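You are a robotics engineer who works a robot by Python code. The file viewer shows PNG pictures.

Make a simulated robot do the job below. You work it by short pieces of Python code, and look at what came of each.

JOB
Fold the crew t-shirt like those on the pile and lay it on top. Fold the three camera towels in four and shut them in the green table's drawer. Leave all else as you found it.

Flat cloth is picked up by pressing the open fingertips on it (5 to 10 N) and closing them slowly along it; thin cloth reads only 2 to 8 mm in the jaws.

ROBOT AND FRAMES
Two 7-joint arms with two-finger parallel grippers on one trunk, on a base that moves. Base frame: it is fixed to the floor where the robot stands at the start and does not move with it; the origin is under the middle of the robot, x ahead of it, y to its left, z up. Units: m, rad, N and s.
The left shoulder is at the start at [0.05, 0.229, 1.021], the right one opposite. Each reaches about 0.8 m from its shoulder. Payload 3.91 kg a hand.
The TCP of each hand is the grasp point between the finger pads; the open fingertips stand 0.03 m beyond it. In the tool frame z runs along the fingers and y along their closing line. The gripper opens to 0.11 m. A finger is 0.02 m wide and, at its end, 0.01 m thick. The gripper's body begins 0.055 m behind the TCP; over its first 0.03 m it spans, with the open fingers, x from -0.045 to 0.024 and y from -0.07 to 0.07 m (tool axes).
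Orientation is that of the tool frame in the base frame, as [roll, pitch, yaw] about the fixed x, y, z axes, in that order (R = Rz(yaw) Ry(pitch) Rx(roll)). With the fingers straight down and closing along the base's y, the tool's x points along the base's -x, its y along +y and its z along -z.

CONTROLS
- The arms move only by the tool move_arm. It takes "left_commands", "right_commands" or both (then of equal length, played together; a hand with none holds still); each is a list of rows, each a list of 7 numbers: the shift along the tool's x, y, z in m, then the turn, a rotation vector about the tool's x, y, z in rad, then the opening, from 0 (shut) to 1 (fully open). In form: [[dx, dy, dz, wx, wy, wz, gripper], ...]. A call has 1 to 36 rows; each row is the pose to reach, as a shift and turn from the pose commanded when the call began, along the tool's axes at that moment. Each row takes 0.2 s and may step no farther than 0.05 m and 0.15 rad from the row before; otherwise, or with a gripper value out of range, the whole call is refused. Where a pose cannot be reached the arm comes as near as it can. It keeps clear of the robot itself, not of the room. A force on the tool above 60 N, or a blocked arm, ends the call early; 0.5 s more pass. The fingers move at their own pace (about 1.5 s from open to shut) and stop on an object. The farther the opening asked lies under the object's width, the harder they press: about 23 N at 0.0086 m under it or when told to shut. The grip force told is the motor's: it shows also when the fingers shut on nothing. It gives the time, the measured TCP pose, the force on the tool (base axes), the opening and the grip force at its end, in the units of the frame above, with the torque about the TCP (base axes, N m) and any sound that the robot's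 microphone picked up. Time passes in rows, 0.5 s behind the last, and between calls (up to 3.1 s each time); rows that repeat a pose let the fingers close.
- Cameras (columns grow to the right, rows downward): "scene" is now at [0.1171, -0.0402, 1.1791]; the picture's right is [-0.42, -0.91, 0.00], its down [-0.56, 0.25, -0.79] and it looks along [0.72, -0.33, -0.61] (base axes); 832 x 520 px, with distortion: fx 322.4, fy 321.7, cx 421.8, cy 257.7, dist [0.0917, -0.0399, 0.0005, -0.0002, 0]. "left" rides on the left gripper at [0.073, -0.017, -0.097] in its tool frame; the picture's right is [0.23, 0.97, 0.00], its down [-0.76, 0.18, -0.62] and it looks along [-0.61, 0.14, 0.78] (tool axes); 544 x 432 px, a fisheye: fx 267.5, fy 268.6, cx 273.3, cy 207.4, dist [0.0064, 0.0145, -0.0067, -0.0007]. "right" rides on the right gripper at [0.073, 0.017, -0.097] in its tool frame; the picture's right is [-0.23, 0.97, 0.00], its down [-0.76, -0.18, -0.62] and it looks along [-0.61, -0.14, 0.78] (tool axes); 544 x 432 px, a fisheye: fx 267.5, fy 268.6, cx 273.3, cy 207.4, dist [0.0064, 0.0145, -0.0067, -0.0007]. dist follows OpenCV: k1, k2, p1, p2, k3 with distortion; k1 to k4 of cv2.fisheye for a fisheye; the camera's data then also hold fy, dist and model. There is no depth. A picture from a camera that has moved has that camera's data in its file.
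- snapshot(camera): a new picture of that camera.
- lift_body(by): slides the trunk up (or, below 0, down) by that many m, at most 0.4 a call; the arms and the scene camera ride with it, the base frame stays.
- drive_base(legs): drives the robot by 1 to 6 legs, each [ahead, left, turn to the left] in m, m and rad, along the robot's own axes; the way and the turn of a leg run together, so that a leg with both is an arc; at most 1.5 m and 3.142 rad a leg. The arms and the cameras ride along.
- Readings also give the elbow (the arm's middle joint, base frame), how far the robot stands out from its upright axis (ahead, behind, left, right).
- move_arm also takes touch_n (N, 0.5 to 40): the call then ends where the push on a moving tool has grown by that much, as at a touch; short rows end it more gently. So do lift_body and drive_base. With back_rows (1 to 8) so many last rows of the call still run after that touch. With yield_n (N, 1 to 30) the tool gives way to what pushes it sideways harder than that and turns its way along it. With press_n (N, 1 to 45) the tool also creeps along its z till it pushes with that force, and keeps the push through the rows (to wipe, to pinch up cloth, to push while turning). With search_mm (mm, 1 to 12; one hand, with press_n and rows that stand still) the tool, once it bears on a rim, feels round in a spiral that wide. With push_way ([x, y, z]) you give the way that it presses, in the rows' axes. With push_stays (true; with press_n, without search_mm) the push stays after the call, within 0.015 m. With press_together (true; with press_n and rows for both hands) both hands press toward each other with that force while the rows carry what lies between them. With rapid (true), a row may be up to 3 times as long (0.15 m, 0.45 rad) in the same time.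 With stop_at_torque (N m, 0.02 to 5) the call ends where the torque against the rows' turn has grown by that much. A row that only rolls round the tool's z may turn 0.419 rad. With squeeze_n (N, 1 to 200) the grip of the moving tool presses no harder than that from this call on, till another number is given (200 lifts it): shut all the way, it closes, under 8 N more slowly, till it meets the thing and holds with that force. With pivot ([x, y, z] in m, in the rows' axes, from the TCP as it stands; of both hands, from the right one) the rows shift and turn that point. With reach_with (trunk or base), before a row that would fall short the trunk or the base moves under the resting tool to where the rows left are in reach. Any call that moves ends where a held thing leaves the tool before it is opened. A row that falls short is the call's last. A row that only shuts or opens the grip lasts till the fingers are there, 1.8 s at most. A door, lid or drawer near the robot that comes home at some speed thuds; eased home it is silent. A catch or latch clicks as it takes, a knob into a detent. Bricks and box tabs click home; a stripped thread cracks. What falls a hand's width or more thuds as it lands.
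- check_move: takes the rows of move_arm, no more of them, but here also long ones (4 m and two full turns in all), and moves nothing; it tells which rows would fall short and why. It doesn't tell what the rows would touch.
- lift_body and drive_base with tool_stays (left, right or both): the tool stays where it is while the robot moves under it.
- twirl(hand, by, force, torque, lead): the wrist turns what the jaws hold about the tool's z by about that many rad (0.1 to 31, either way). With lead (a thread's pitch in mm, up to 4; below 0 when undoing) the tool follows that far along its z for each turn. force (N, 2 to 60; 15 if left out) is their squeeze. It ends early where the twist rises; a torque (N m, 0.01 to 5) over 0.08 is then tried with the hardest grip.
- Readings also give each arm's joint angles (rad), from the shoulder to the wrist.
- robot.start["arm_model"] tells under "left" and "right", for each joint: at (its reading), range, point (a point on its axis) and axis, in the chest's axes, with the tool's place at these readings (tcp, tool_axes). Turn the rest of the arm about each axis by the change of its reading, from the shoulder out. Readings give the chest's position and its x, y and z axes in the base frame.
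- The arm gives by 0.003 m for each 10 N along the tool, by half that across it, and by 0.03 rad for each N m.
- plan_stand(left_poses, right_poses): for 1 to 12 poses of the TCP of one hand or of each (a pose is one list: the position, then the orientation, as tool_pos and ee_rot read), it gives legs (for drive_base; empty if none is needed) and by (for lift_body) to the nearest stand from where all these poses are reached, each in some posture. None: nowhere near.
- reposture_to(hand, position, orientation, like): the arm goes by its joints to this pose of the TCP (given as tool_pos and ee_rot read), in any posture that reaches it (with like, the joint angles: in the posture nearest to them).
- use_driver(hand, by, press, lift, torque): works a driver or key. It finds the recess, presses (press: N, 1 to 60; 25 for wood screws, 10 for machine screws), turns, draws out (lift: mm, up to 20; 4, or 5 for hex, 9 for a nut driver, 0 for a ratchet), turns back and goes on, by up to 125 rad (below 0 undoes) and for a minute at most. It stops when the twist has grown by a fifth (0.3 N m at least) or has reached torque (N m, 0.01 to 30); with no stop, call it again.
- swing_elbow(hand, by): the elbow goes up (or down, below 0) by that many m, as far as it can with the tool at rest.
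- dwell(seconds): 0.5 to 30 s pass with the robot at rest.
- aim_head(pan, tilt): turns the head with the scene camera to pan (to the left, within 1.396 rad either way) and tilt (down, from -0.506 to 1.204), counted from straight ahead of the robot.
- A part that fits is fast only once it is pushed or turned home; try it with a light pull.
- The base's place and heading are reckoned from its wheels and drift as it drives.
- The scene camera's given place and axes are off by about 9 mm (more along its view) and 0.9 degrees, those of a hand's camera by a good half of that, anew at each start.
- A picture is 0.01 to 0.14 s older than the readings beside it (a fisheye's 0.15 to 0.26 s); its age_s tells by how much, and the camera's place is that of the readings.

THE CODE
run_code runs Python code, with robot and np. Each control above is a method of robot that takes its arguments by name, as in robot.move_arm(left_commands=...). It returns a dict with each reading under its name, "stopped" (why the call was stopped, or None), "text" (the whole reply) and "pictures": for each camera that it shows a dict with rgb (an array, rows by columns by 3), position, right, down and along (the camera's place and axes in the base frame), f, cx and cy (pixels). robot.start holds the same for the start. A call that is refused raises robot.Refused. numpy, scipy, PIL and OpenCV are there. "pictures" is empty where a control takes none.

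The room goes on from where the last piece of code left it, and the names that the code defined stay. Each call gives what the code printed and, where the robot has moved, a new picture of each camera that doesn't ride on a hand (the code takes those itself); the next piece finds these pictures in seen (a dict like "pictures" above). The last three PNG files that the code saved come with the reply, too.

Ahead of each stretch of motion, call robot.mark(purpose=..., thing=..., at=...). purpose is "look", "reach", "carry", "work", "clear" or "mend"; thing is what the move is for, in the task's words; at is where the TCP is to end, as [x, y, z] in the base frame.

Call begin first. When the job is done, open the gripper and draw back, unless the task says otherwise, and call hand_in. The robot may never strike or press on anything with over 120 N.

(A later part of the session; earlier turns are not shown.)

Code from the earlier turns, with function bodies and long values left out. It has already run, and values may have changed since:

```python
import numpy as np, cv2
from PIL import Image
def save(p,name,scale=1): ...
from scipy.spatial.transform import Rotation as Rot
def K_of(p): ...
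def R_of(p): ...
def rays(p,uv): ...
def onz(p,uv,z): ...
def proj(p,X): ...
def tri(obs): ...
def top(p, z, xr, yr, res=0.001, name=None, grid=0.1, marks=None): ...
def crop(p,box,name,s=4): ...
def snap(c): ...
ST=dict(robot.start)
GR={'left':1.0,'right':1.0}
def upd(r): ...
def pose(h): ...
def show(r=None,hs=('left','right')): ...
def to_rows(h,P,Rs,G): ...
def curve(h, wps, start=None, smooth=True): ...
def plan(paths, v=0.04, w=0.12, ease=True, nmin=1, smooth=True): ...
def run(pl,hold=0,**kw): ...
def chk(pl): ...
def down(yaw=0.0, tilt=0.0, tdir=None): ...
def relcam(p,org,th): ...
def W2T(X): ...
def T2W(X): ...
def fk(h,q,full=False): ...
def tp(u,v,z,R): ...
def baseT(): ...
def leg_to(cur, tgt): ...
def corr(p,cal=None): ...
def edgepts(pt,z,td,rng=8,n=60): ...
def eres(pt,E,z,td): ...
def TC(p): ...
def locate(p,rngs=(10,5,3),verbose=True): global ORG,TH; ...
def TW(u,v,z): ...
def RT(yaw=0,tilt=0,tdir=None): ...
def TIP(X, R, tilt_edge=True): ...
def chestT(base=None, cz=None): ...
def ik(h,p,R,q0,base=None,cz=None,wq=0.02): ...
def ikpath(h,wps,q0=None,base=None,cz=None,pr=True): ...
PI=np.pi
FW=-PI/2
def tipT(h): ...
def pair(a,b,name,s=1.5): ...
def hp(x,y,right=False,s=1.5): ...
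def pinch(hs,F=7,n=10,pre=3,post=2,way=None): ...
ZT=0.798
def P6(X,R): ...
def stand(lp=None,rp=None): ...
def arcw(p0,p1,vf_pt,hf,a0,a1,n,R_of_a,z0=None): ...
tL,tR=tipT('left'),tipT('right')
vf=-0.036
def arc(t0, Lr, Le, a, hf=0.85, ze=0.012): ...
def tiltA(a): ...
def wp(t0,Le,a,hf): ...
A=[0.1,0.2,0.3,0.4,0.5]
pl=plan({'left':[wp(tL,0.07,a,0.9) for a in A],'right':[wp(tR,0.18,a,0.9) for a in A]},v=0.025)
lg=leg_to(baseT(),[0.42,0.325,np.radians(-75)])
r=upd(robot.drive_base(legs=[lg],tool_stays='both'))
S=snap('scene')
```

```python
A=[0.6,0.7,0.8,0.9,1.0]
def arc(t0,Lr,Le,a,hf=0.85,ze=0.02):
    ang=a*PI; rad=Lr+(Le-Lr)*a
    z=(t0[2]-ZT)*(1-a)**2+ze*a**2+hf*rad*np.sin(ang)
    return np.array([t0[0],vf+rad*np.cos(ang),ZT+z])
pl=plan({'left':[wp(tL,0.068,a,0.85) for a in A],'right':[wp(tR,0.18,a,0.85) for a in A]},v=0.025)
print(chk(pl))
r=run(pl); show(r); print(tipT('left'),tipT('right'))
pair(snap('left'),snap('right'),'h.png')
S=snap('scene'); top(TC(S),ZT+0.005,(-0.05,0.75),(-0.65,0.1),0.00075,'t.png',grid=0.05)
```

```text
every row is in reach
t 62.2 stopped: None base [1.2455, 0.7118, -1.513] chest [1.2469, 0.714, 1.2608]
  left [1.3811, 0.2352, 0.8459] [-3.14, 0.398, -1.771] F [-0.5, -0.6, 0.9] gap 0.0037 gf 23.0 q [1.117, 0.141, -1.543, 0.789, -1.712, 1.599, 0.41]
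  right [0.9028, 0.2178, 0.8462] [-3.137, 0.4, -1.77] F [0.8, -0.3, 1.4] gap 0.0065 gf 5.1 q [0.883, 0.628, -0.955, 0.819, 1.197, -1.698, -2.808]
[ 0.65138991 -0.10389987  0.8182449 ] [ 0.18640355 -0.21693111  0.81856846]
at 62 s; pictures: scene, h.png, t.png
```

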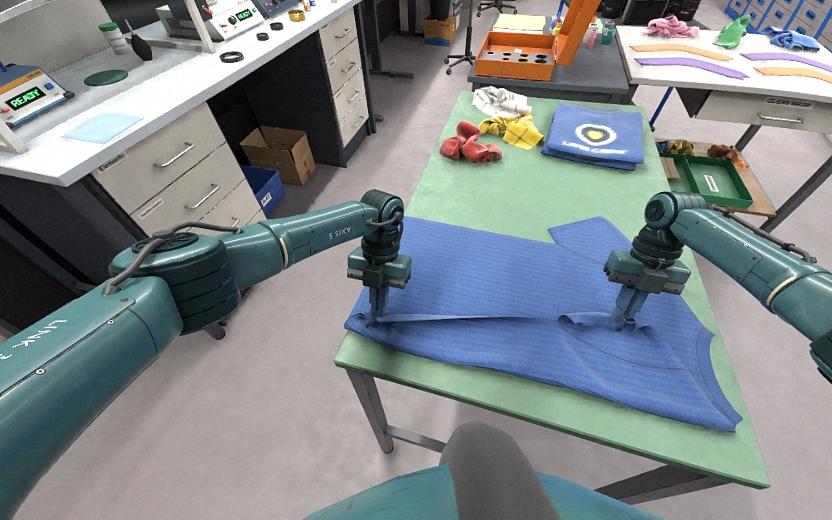

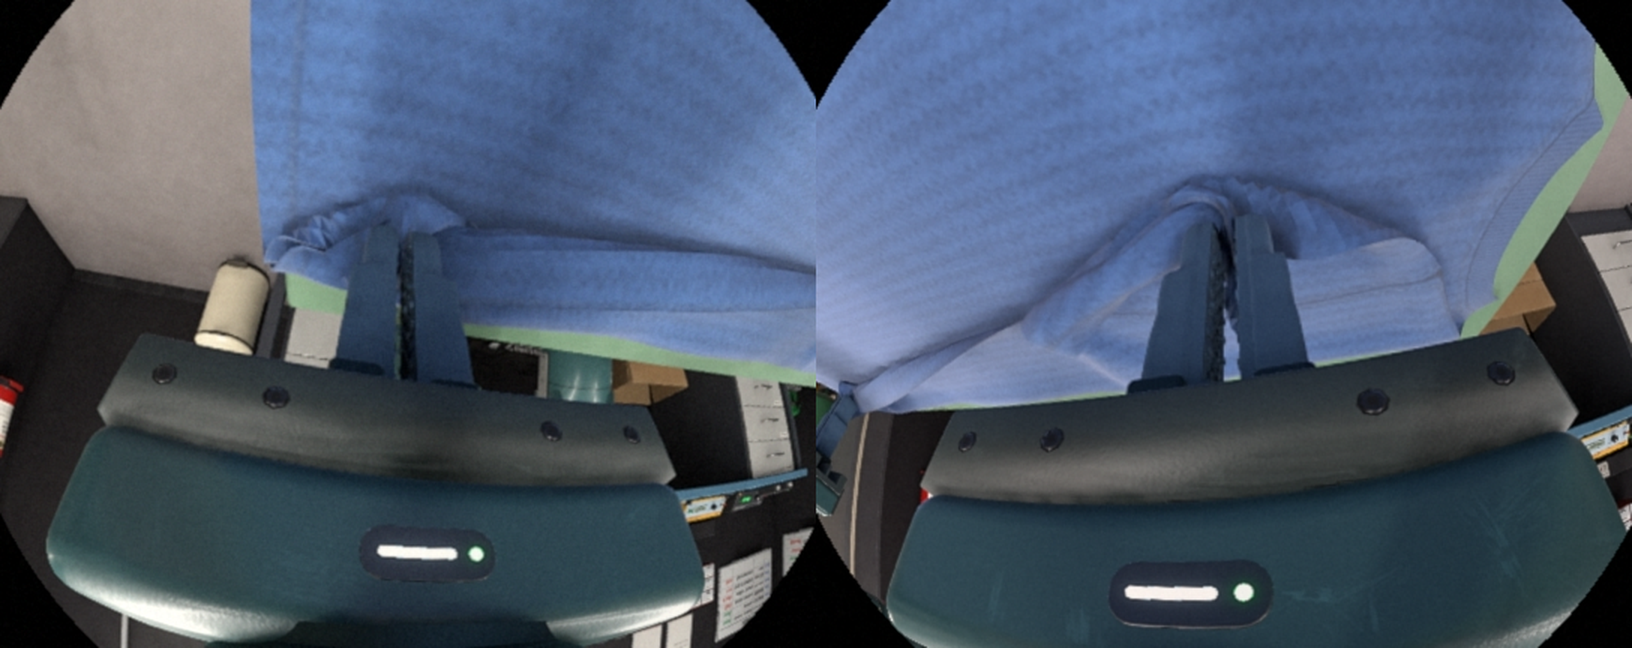

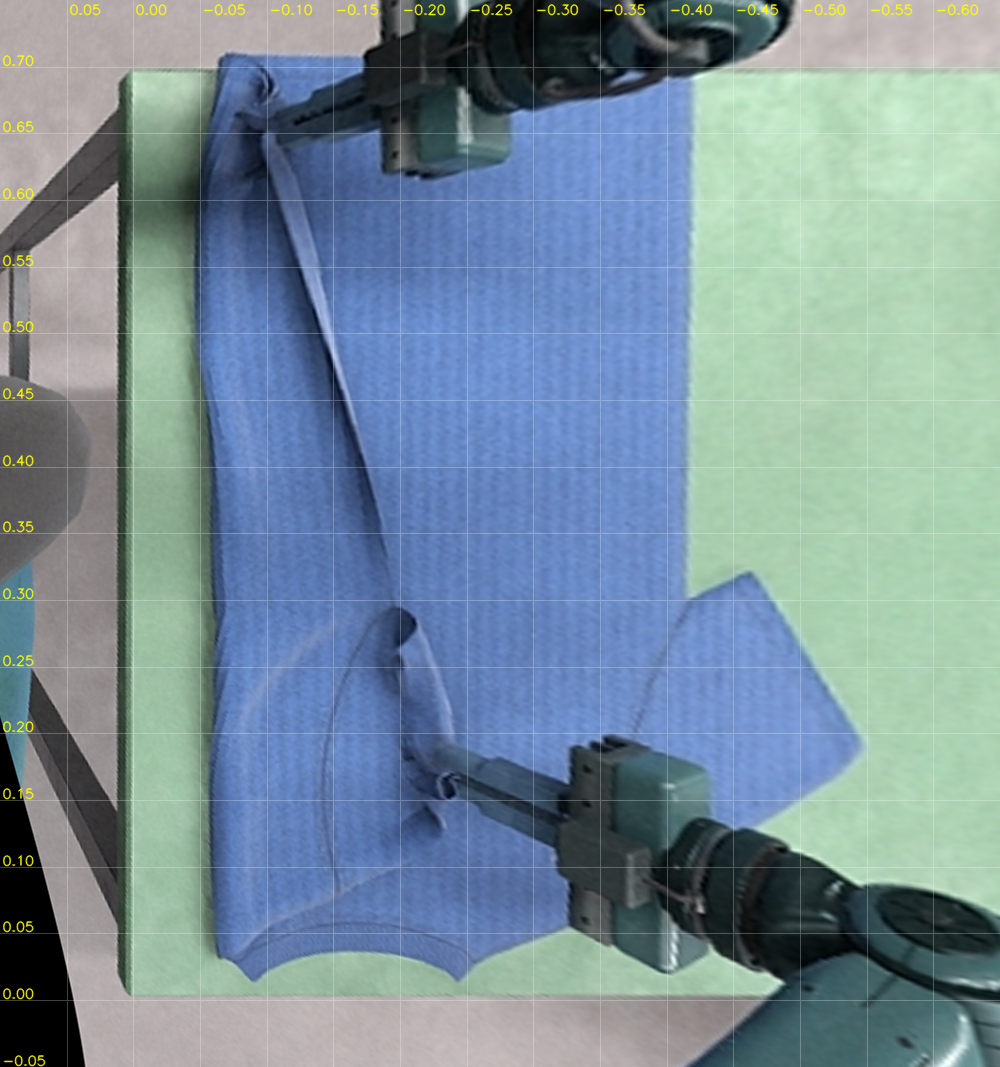

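```python
def WP(X,R,g=None): return (TIP(X,R),R,g)
Ra=RT(PI/2,-0.3,FW); Rb=RT(PI/2,-0.55,FW)
pl=plan({'left':[WP([0.655,-0.065,ZT+0.04],Ra),WP([0.658,-0.078,ZT+0.02],Rb)],'right':[WP([0.186,-0.135,ZT+0.075],Ra),WP([0.186,-0.172,ZT+0.02],Rb)]},v=0.02)
print(chk(pl))
r=run(pl); show(r); print(tipT('left'),tipT('right'))
S=snap('scene'); top(TC(S),ZT+0.005,(-0.05,0.75),(-0.65,0.1),0.00075,'t.png',grid=0.05)
```

```text
every row is in reach
t 64.8 stopped: None base [1.2455, 0.7118, -1.513] chest [1.2468, 0.7142, 1.2608]
  left [1.3926, 0.2551, 0.8437] [3.142, 0.555, -1.773] F [-0.4, -0.1, 1.2] gap 0.0037 gf 23.0 q [1.105, 0.096, -1.56, 0.665, -1.653, 1.712, 0.337]
  right [0.9111, 0.2587, 0.8438] [3.137, 0.548, -1.775] F [0.9, 0.4, 1.1] gap 0.0063 gf 3.7 q [0.824, 0.656, -0.953, 0.894, 1.255, -1.812, -2.758]
[ 0.65864766 -0.07791504  0.81820299] [ 0.18611279 -0.17125078  0.81819322]
at 65 s; pictures: scene, t.png
```

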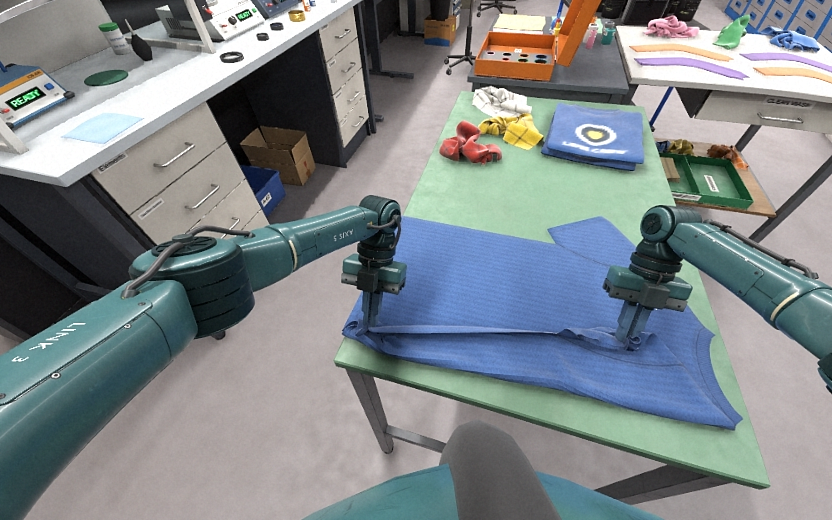

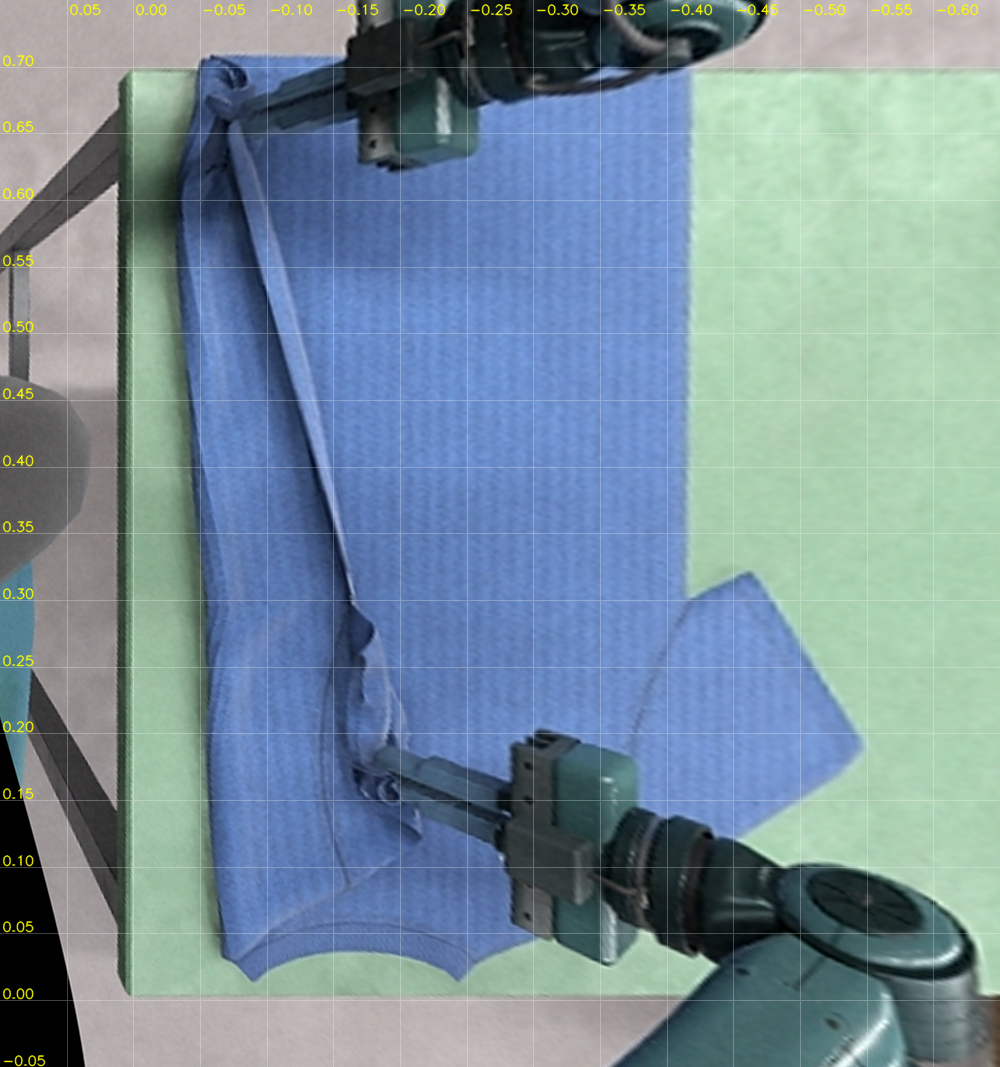

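```python
robot.mark(purpose='mend',thing='crew t-shirt: near fold lies too far in',at=list(TIP([0.186,-0.175,ZT+0.02],Rb)))
R0_=RT(PI/2,0.0,FW); R1_=RT(PI/2,0.15,FW)
pl=plan({'left':[WP([0.66,-0.065,ZT+0.035],Ra),WP([0.66,-0.04,ZT+0.045],R0_),WP([0.66,-0.02,ZT+0.045],R1_)],
         'right':[WP([0.186,-0.125,ZT+0.10],Ra),WP([0.186,-0.04,ZT+0.135],R0_),WP([0.186,0.02,ZT+0.115],R1_)]},v=0.03)
print(chk(pl))
r=run(pl); show(r)
S=snap('scene'); a=top(TC(S),ZT+0.005,(-0.05,0.75),(-0.35,0.1),0.00075,grid=0.05)
pl=plan({'left':[WP([0.66,-0.04,ZT+0.048],R0_),WP([0.66,-0.065,ZT+0.04],Ra),WP([0.66,-0.082,ZT+0.02],Rb)],
         'right':[WP([0.186,-0.05,ZT+0.118],R0_),WP([0.186,-0.125,ZT+0.08],Ra),WP([0.186,-0.175,ZT+0.02],Rb)]},v=0.025)
r=run(pl); show(r)
S=snap('scene'); b=top(TC(S),ZT+0.005,(-0.05,0.75),(-0.35,0.1),0.00075,grid=0.05)
Image.fromarray(np.hstack([a,b])).save('t.png')
```

```text
right hand would fall short: row 10 (row 10: joint 4 at its end (1 is at the shoulder); short by 0.016 m and 0.035 rad; the last pose is in reach with the trunk moved by -0.3 m; with reach_with the robot looks for a place from which the rows are in reach)
t 67.3 stopped: None base [1.2455, 0.7117, -1.513] chest [1.2468, 0.7139, 1.2604]
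  left [1.4101, 0.3308, 0.8724] [3.138, -0.153, -1.775] F [-0.4, -0.2, -0.4] gap 0.0037 gf 22.8 q [1.03, 0.73, -1.602, 1.927, -2.227, 1.272, 1.033]
  right [0.9501, 0.4514, 0.9483] [-3.14, -0.12, -1.777] F [0.3, -0.1, -0.2] gap 0.006 gf 3.5 q [0.269, 1.559, -0.885, 2.515, 0.92, -1.204, -1.792]
t 70.1 stopped: None base [1.2455, 0.7118, -1.513] chest [1.2468, 0.714, 1.2604]
  left [1.3934, 0.2515, 0.8435] [-3.142, 0.548, -1.768] F [-0.1, 0.0, 0.8] gap 0.0037 gf 23.2 q [1.11, 0.091, -1.564, 0.649, -1.649, 1.705, 0.33]
  right [0.9106, 0.2551, 0.8431] [3.138, 0.551, -1.77] F [0.7, 0.1, 0.2] gap 0.0063 gf 3.8 q [0.838, 0.641, -0.958, 0.862, 1.248, -1.812, -2.779]
at 70 s; pictures: scene, t.png
```

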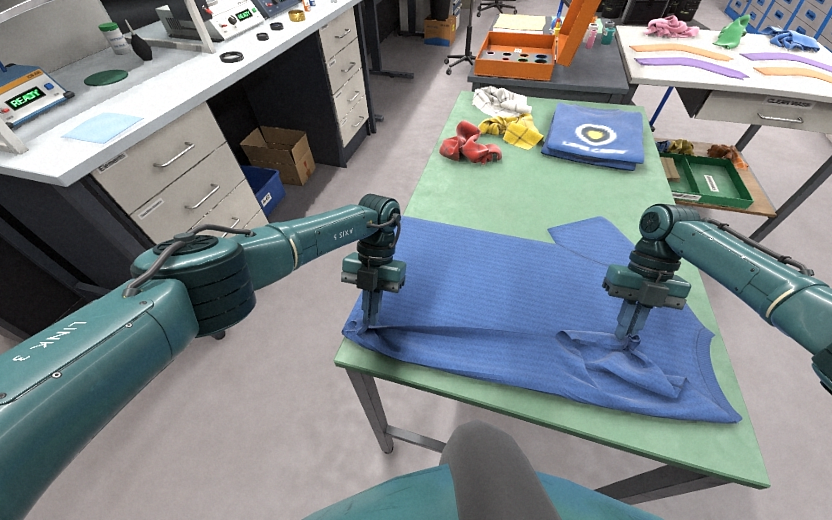

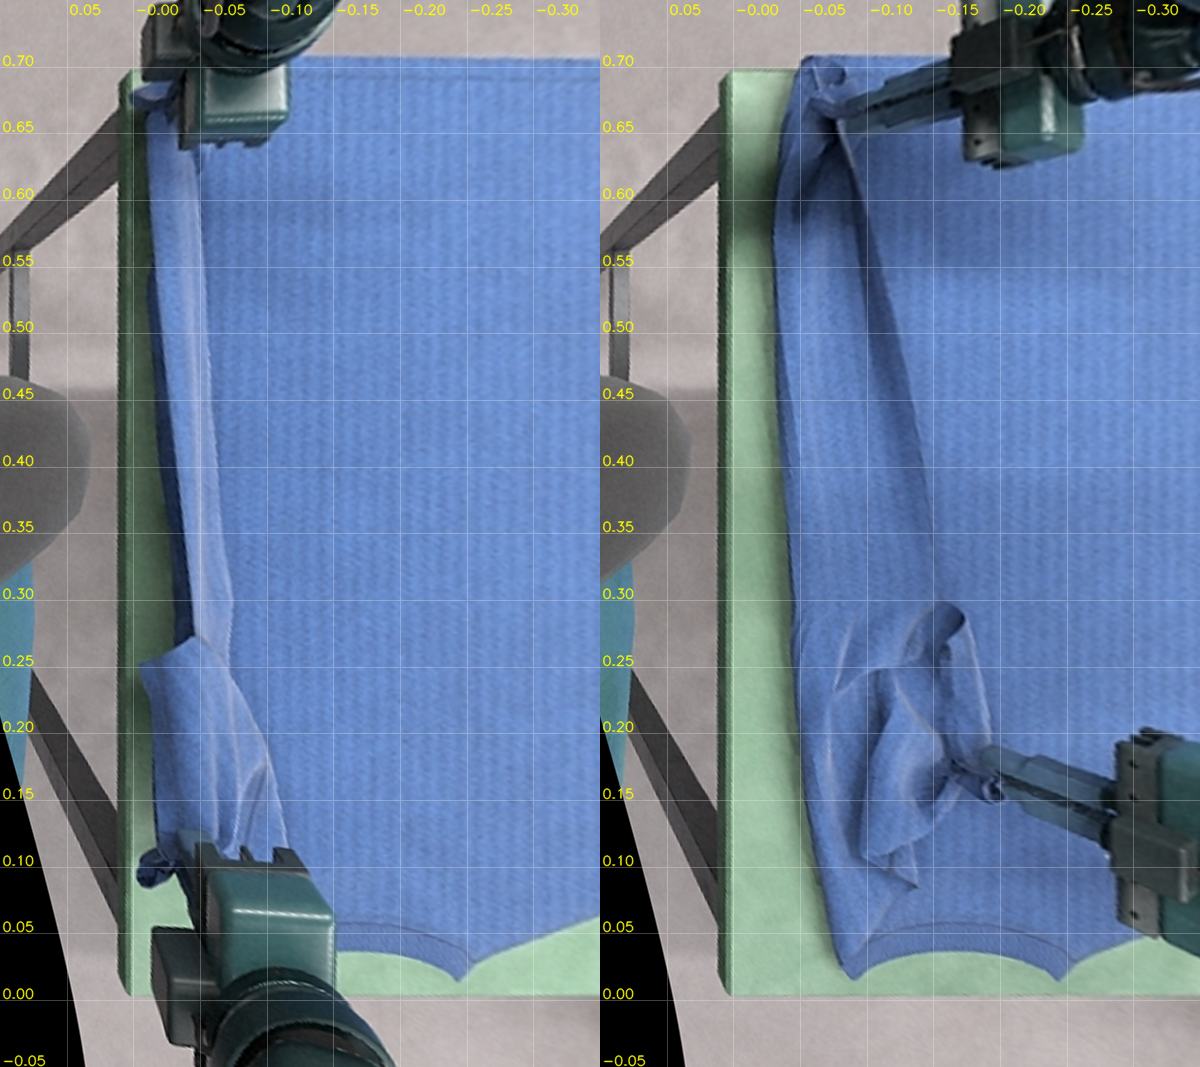

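```python
Rc=RT(PI/2,-0.35,FW)
pl=plan({'left':[WP([0.658,-0.06,ZT+0.045],Ra),WP([0.655,-0.015,ZT+0.05],R0_),WP([0.653,0.015,ZT+0.04],R1_),WP([0.652,0.036,ZT+0.03],R1_)],
         'right':[WP([0.186,-0.11,ZT+0.09],Rc),WP([0.186,0.0,ZT+0.115],Rc),WP([0.184,0.09,ZT+0.075],Rc),WP([0.182,0.148,ZT+0.03],Rc)]},v=0.03)
t=chk(pl); print(t)
if t.startswith('every'):
    r=run(pl); show(r)
    S=snap('scene'); top(TC(S),ZT+0.005,(-0.05,0.75),(-0.65,0.2),0.00075,'t.png',grid=0.05)
    pair(snap('left'),snap('right'),'h.png')
```

```text
every row is in reach
t 73.9 stopped: None base [1.2455, 0.7118, -1.513] chest [1.2468, 0.7143, 1.2605]
  left [1.4139, 0.3878, 0.8577] [3.14, -0.145, -1.775] F [-0.6, -0.1, 0.1] gap 0.0037 gf 22.7 q [0.981, 0.792, -1.688, 2.075, -2.346, 1.267, 1.164]
  right [0.9722, 0.5771, 0.8566] [-3.142, 0.352, -1.78] F [0.2, -0.6, -0.1] gap 0.006 gf 3.7 q [0.01, 1.374, -1.007, 2.353, 1.011, -1.199, -1.902]
at 74 s; pictures: scene, t.png, h.png
```

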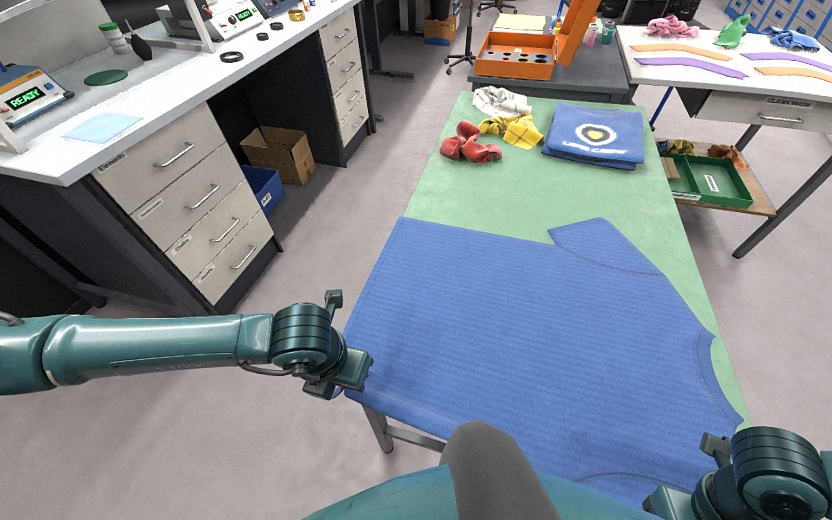

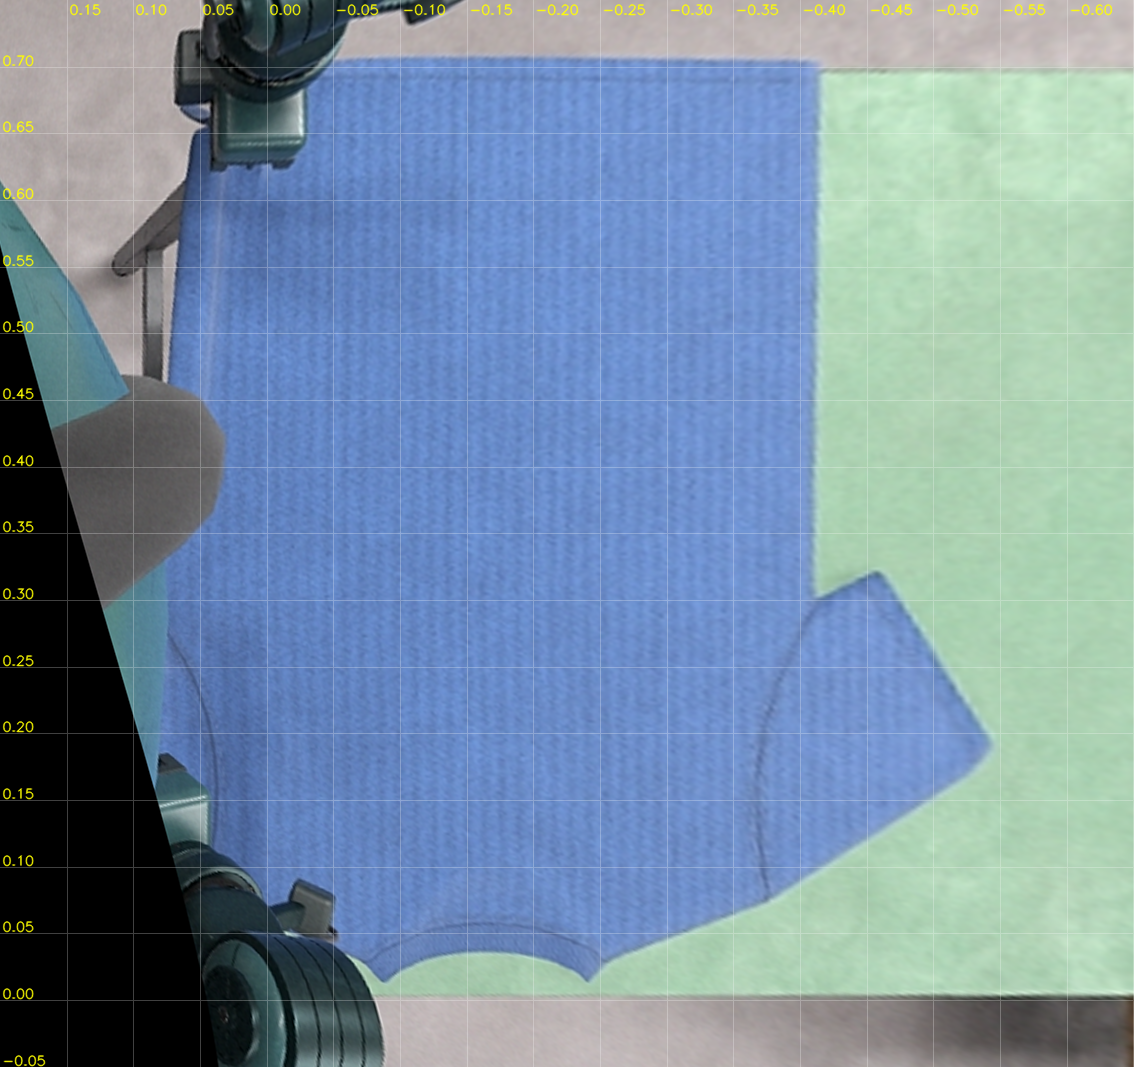

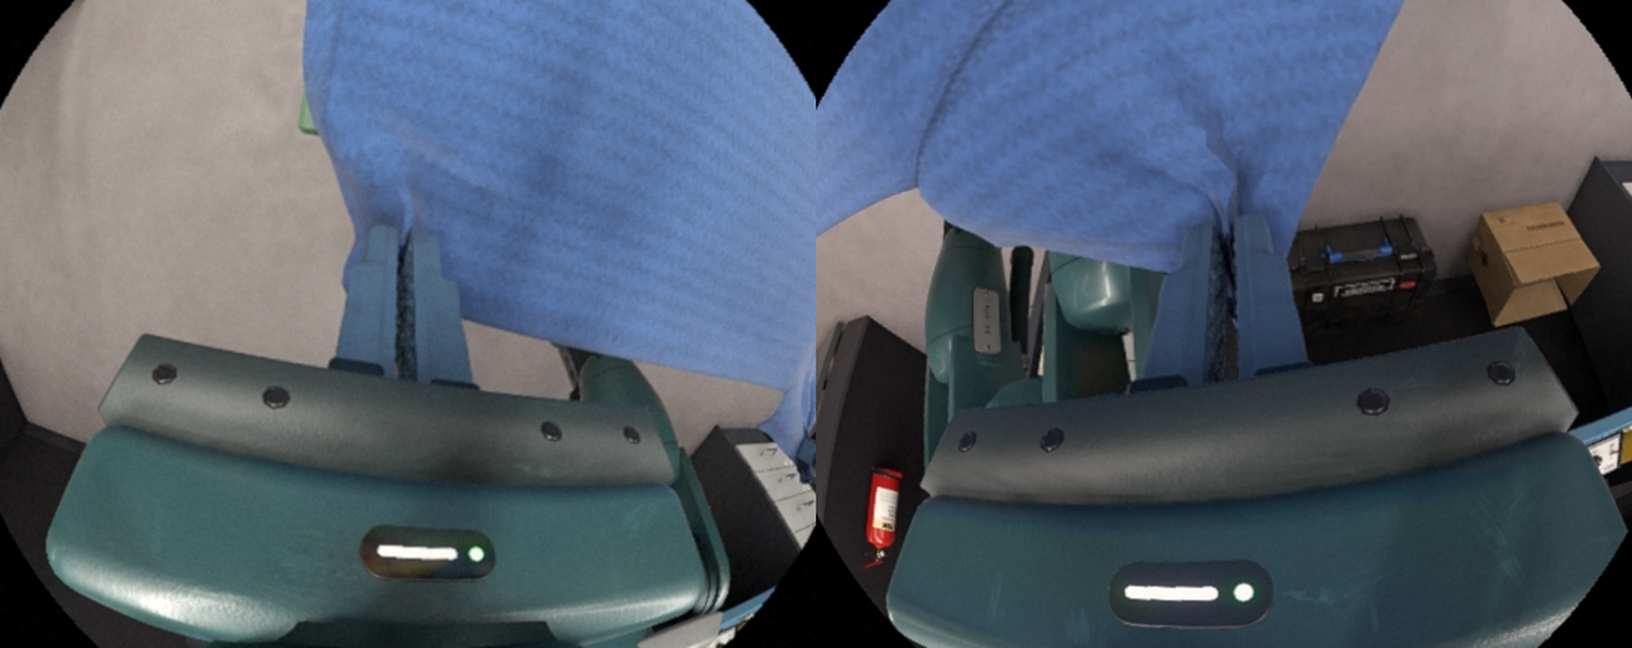

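```python
robot.mark(purpose='work',thing='crew t-shirt: fold the near side in',at=list(TIP([0.186,-0.166,ZT+0.02],Rb)))
def Rt(t): return RT(PI/2,t,FW)
lp=[(0.018,0.04,0.1),(-0.012,0.05,-0.05),(-0.04,0.048,-0.2),(-0.065,0.04,-0.35),(-0.077,0.03,-0.48),(-0.082,0.02,-0.55)]
rp=[(0.09,0.08,-0.35),(0.02,0.115,-0.35),(-0.04,0.115,-0.35),(-0.11,0.08,-0.42),(-0.15,0.045,-0.5),(-0.166,0.02,-0.55)]
pl=plan({'left':[WP([0.655,v,ZT+z],Rt(t)) for v,z,t in lp],'right':[WP([0.182,v,ZT+z],Rt(t)) for v,z,t in rp]},v=0.022)
t=chk(pl); print(t)
if t.startswith('every'):
    r=run(pl); show(r)
    S=snap('scene'); top(TC(S),ZT+0.005,(-0.05,0.75),(-0.65,0.1),0.00075,'t.png',grid=0.05)
    pair(snap('left'),snap('right'),'h.png')
```

```text
every row is in reach
t 78.5 stopped: None base [1.2455, 0.7118, -1.513] chest [1.2469, 0.7144, 1.2618]
  left [1.387, 0.2524, 0.8442] [-3.138, 0.543, -1.771] F [0.2, -0.1, 1.0] gap 0.0037 gf 23.0 q [1.115, 0.079, -1.585, 0.648, -1.635, 1.696, 0.34]
  right [0.9102, 0.2647, 0.8432] [-3.138, 0.548, -1.766] F [0.4, 0.2, 0.2] gap 0.006 gf 3.6 q [0.801, 0.675, -0.942, 0.934, 1.262, -1.808, -2.751]
at 79 s; pictures: scene, t.png, h.png
```

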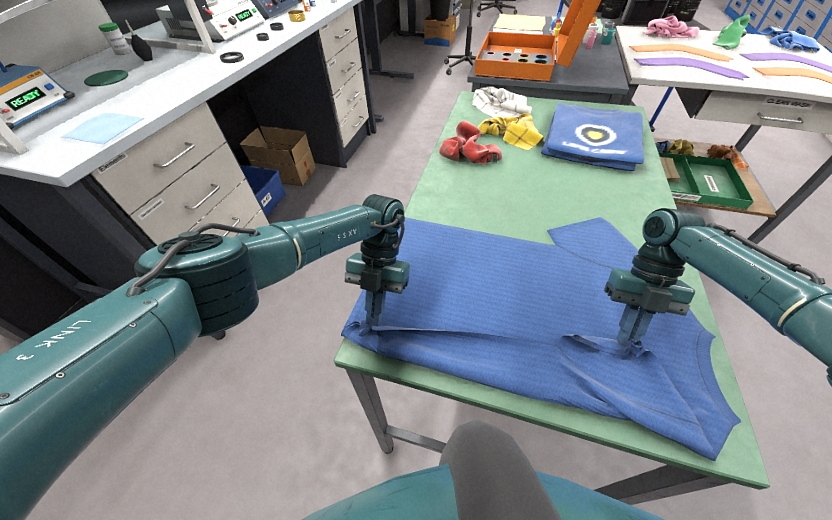

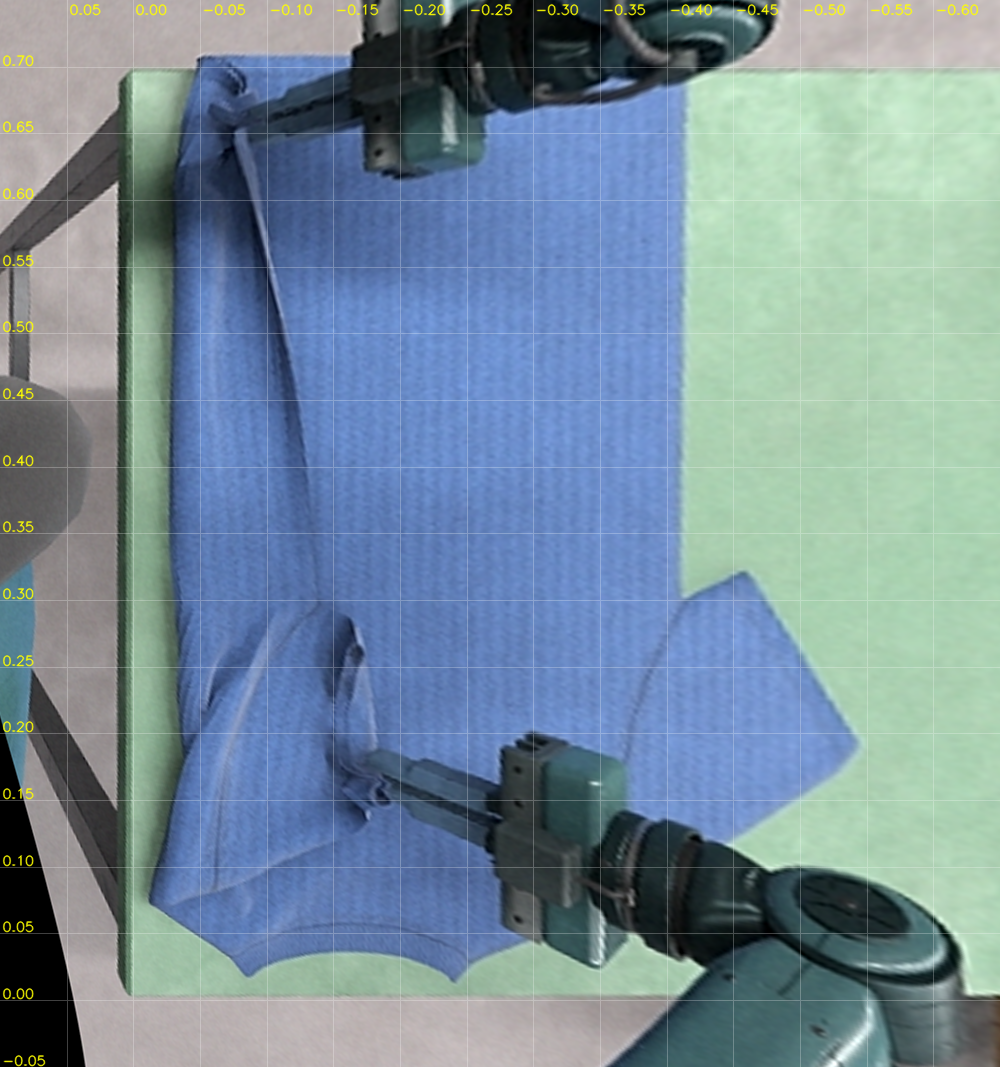

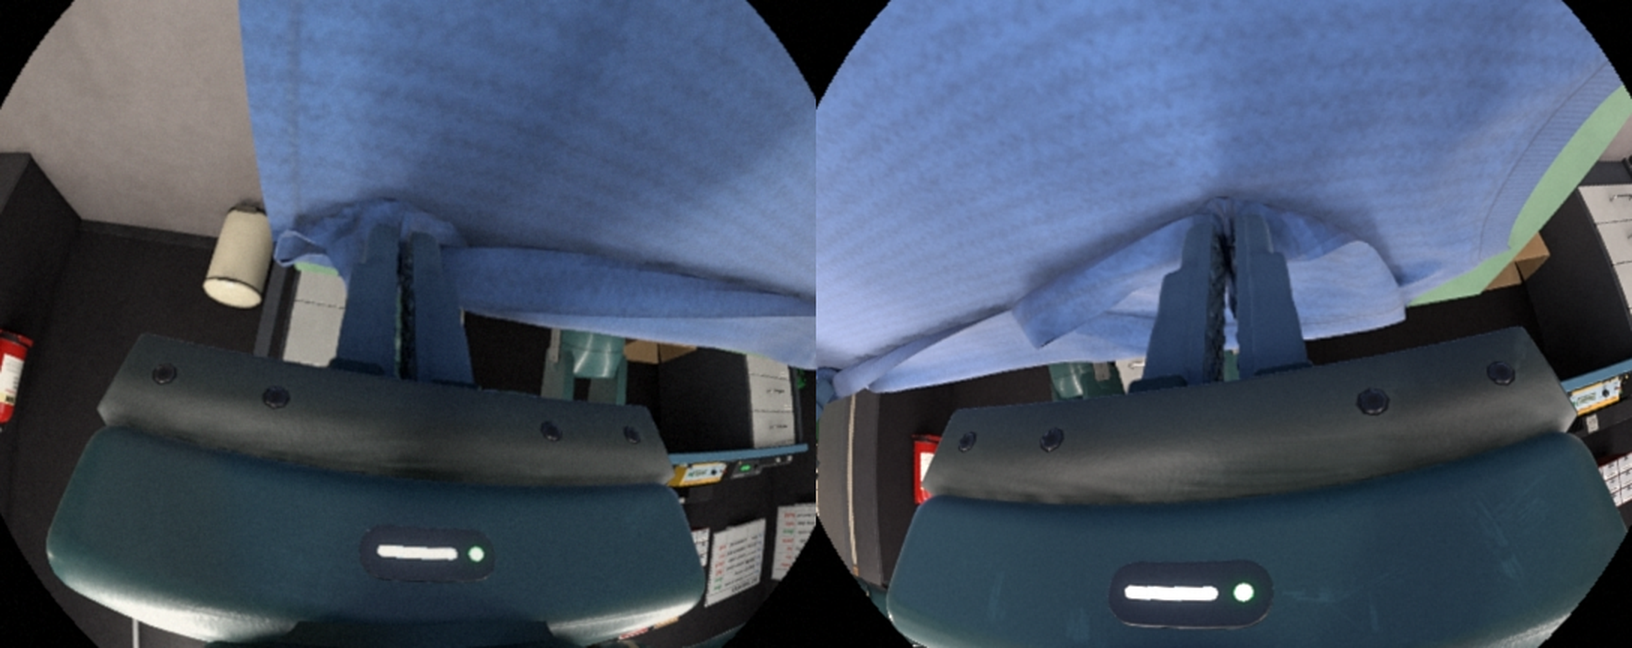

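```python
pl=plan({'left':[WP([0.657,-0.086,ZT+0.02],Rb)],'right':[WP([0.192,-0.186,ZT+0.022],Rb)]},v=0.008)
r=run(pl)
S=snap('scene'); a=top(TC(S),ZT+0.005,(-0.05,0.75),(-0.35,0.05),0.00075,grid=0.05)
def grip(gs,n=1,**kw):
    args={h+'_commands':[[0,0,0,0,0,0,float(g)]]*n for h,g in gs.items()}
    r=upd(robot.move_arm(**args,**kw)); GR.update(gs); return r
robot.mark(purpose='clear',thing='crew t-shirt',at=list(TIP([0.2,-0.25,ZT+0.08],Rb)))
r=grip({'left':0.32,'right':0.32}); show(r)
pair(snap('left'),snap('right'),'h.png')
pl=plan({'left':[WP([0.657,-0.11,ZT+0.028],Rt(-0.4)),WP([0.657,-0.19,ZT+0.09],Rt(0))],'right':[WP([0.192,-0.21,ZT+0.03],Rt(-0.4)),WP([0.2,-0.29,ZT+0.09],Rt(0))]},v=0.025)
print(chk(pl)); r=run(pl); show(r)
S=snap('scene'); b=top(TC(S),ZT+0.005,(-0.05,0.75),(-0.6,0.05),0.00075,grid=0.05)
Image.fromarray(np.hstack([a,b])).save('t.png')
pair(snap('left'),snap('right'),'h2.png')
```

```text
t 80.9 stopped: None base [1.2455, 0.7118, -1.513] chest [1.2468, 0.7142, 1.2617]
  left [1.3896, 0.247, 0.8431] [-3.14, 0.552, -1.771] F [0.3, 0.0, 0.2] gap 0.0348 gf 0.1 q [1.117, 0.044, -1.585, 0.567, -1.635, 1.702, 0.291]
  right [0.9135, 0.2426, 0.8458] [-3.141, 0.555, -1.773] F [0.0, -0.1, -0.2] gap 0.035 gf 0.0 q [0.88, 0.592, -0.96, 0.764, 1.23, -1.815, -2.815]
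every row is in reach
t 84.2 stopped: None base [1.2455, 0.7118, -1.513] chest [1.2468, 0.7142, 1.2617]
  left [1.3723, 0.1613, 0.9181] [3.138, 0.004, -1.777] F [0.3, -0.2, 0.4] gap 0.0348 gf 0.0 q [1.264, 0.262, -1.539, 1.038, -1.799, 1.381, 0.531]
  right [0.9043, 0.156, 0.9162] [-3.142, -0.003, -1.771] F [0.0, 0.2, -0.4] gap 0.035 gf 0.0 q [0.897, 0.757, -0.885, 1.166, 1.066, -1.539, -2.632]
at 84 s; pictures: scene, h.png, t.png, h2.png
```

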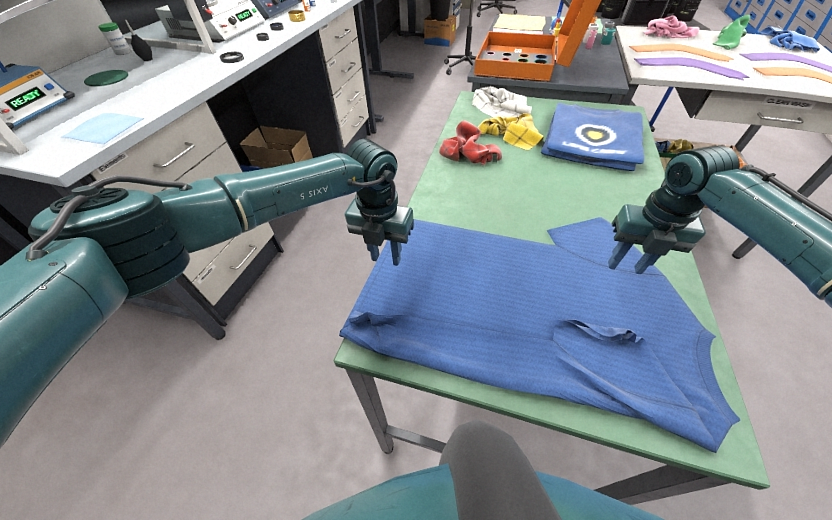

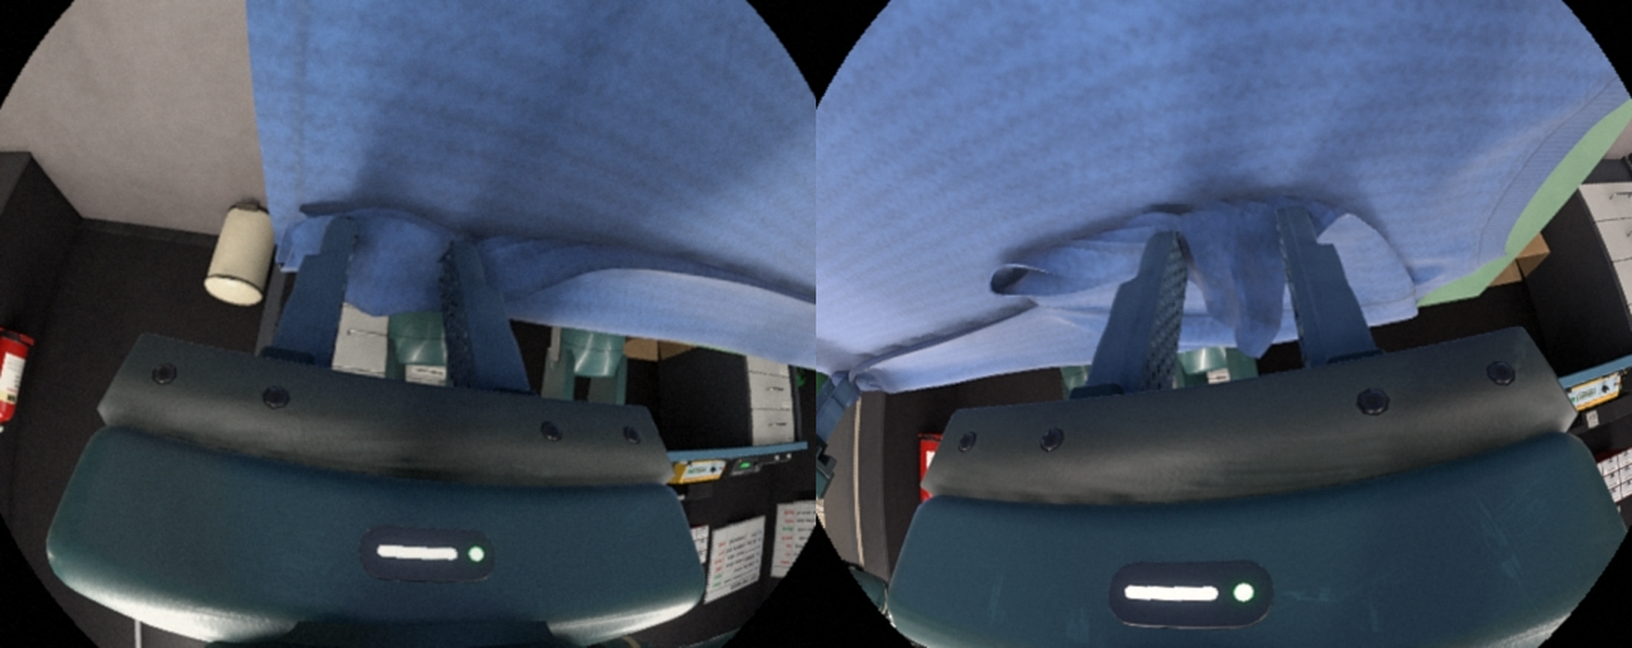

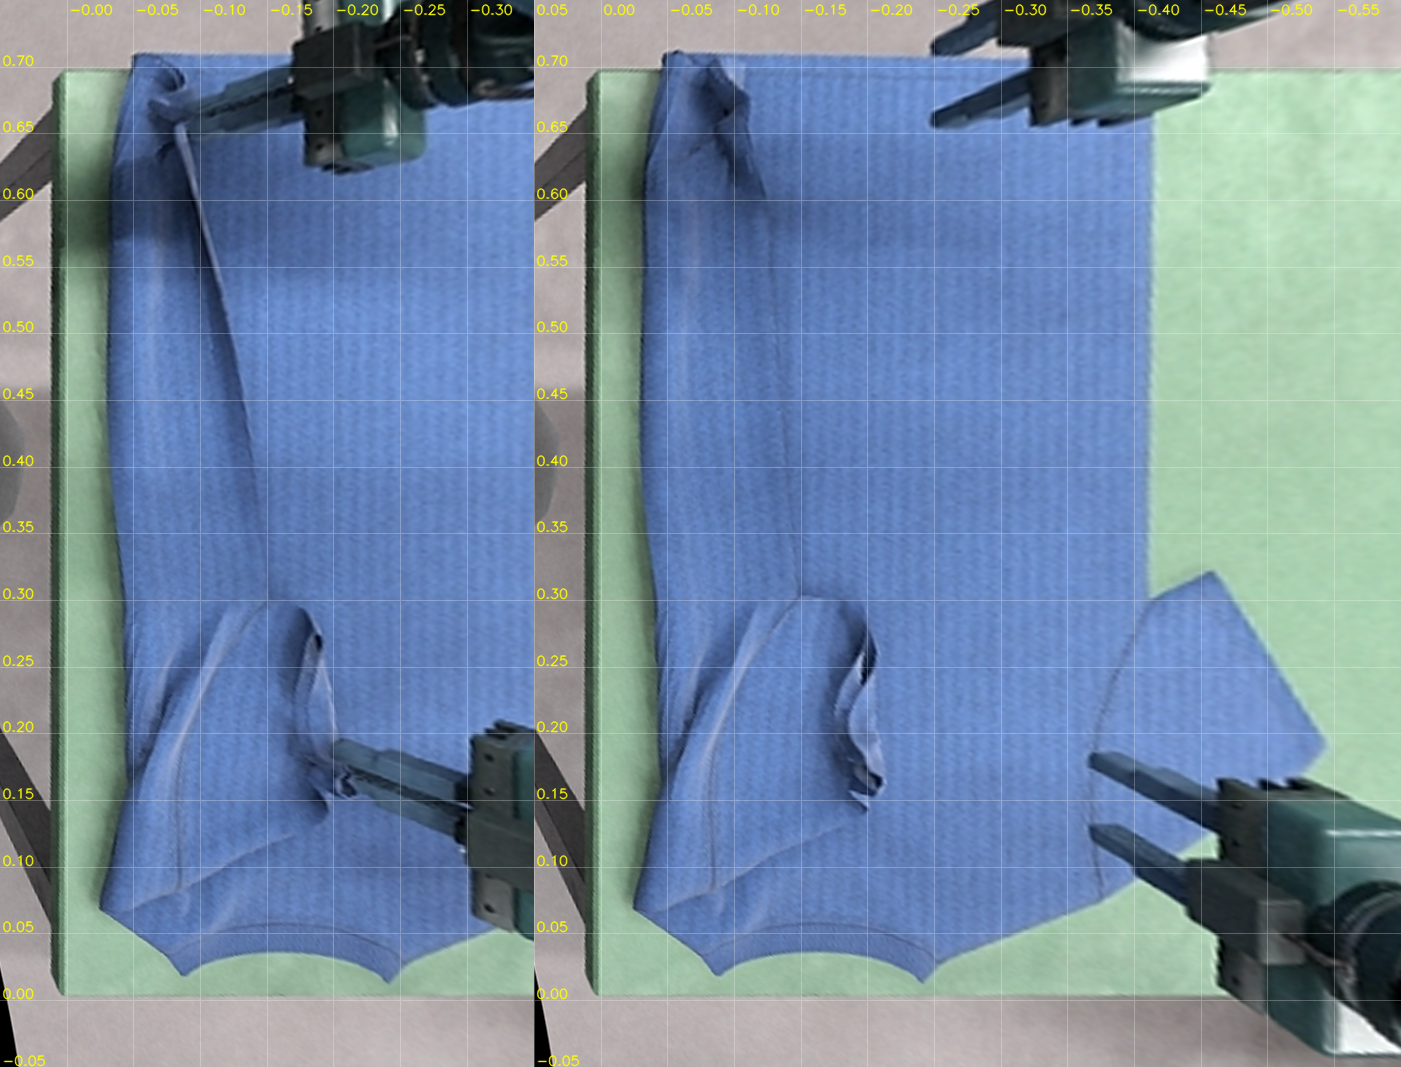

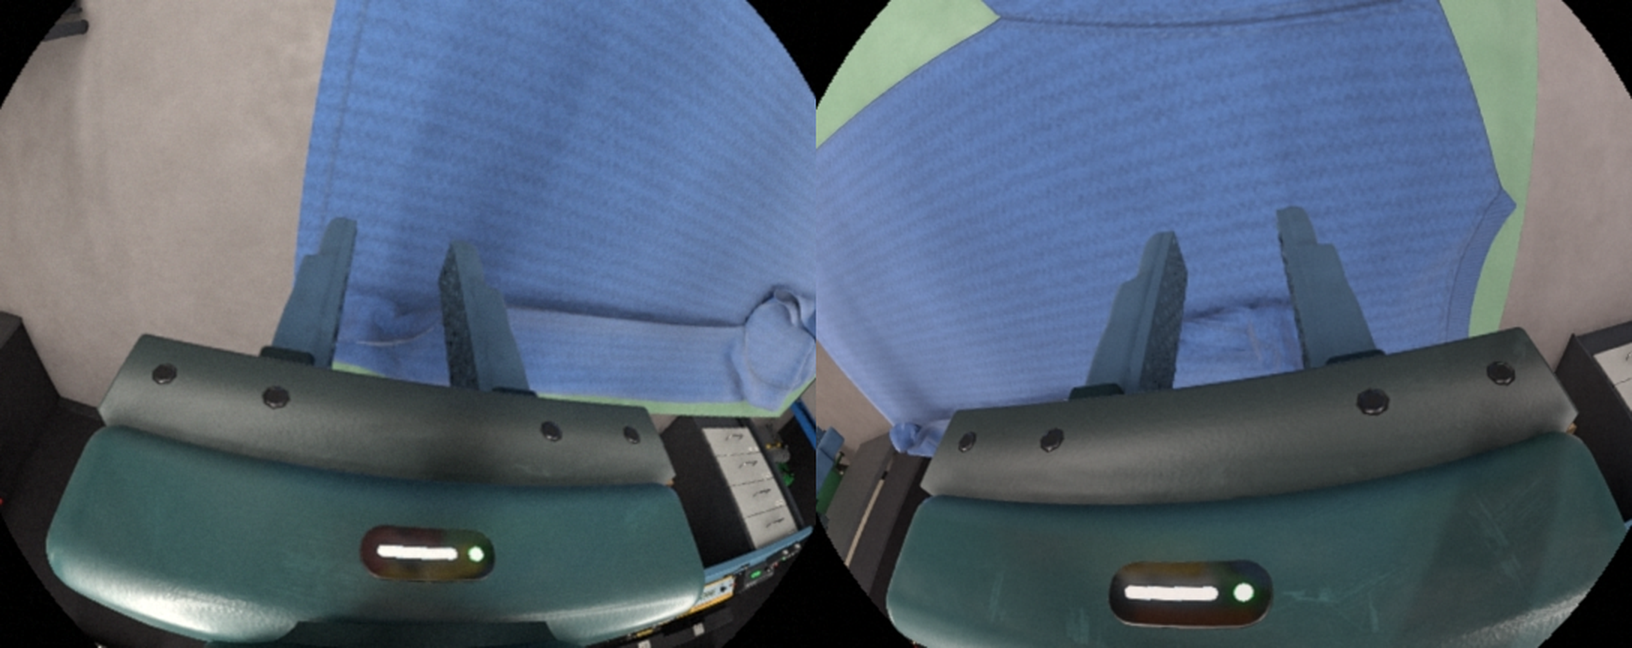

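```python
robot.mark(purpose='work',thing='crew t-shirt: smooth the folded side',at=list(TIP([0.21,-0.28,ZT+0.013],Rt(-0.3))))
pl=plan({'left':[WP([0.665,-0.075,ZT+0.06],Rt(-0.3),0.3),WP([0.665,-0.052,ZT+0.03],Rt(-0.3)),WP([0.665,-0.062,ZT+0.014],Rt(-0.3))],
         'right':[WP([0.205,-0.16,ZT+0.06],Rt(-0.3),0.5),WP([0.205,-0.13,ZT+0.03],Rt(-0.3)),WP([0.205,-0.14,ZT+0.014],Rt(-0.3))]},v=0.03)
pl2={'left':[WP([0.665,-0.09,ZT+0.011],Rt(-0.3)),WP([0.665,-0.15,ZT+0.011],Rt(-0.25)),WP([0.665,-0.22,ZT+0.05],Rt(0))],
     'right':[WP([0.205,-0.18,ZT+0.011],Rt(-0.3)),WP([0.205,-0.26,ZT+0.011],Rt(-0.25)),WP([0.205,-0.33,ZT+0.05],Rt(0))]}
print(chk(pl)); r=run(pl); show(r)
pl=plan(pl2,v=0.018); print(chk(pl)); r=run(pl); show(r)
S=snap('scene'); b=top(TC(S),ZT+0.005,(-0.05,0.75),(-0.6,0.05),0.00075,'t.png',grid=0.05)
pair(snap('left'),snap('right'),'h2.png')
```

```text
every row is in reach
t 86.9 stopped: None base [1.2455, 0.7118, -1.513] chest [1.2468, 0.7142, 1.2617]
  left [1.403, 0.2754, 0.8403] [-3.14, 0.302, -1.774] F [0.3, 0.0, -0.1] gap 0.0328 gf 0.0 q [1.107, 0.379, -1.614, 1.216, -1.737, 1.475, 0.607]
  right [0.9369, 0.2923, 0.8418] [3.138, 0.3, -1.773] F [-0.1, -0.1, 0.0] gap 0.0542 gf 0.0 q [0.632, 0.86, -0.927, 1.428, 1.22, -1.597, -2.47]
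every row is in reach
t 90.2 stopped: None base [1.2455, 0.7118, -1.513] chest [1.2469, 0.7142, 1.2617]
  left [1.3752, 0.1299, 0.8783] [-3.14, -0.003, -1.77] F [0.7, -0.2, 0.1] gap 0.0328 gf 0.1 q [1.223, 0.099, -1.562, 0.67, -1.773, 1.283, 0.344]
  right [0.8998, 0.1143, 0.8785] [-3.136, 0.003, -1.779] F [-0.2, 0.2, -0.1] gap 0.0542 gf 0.2 q [1.005, 0.565, -0.941, 0.73, 1.045, -1.412, -2.82]
at 90 s; pictures: scene, t.png, h2.png
```

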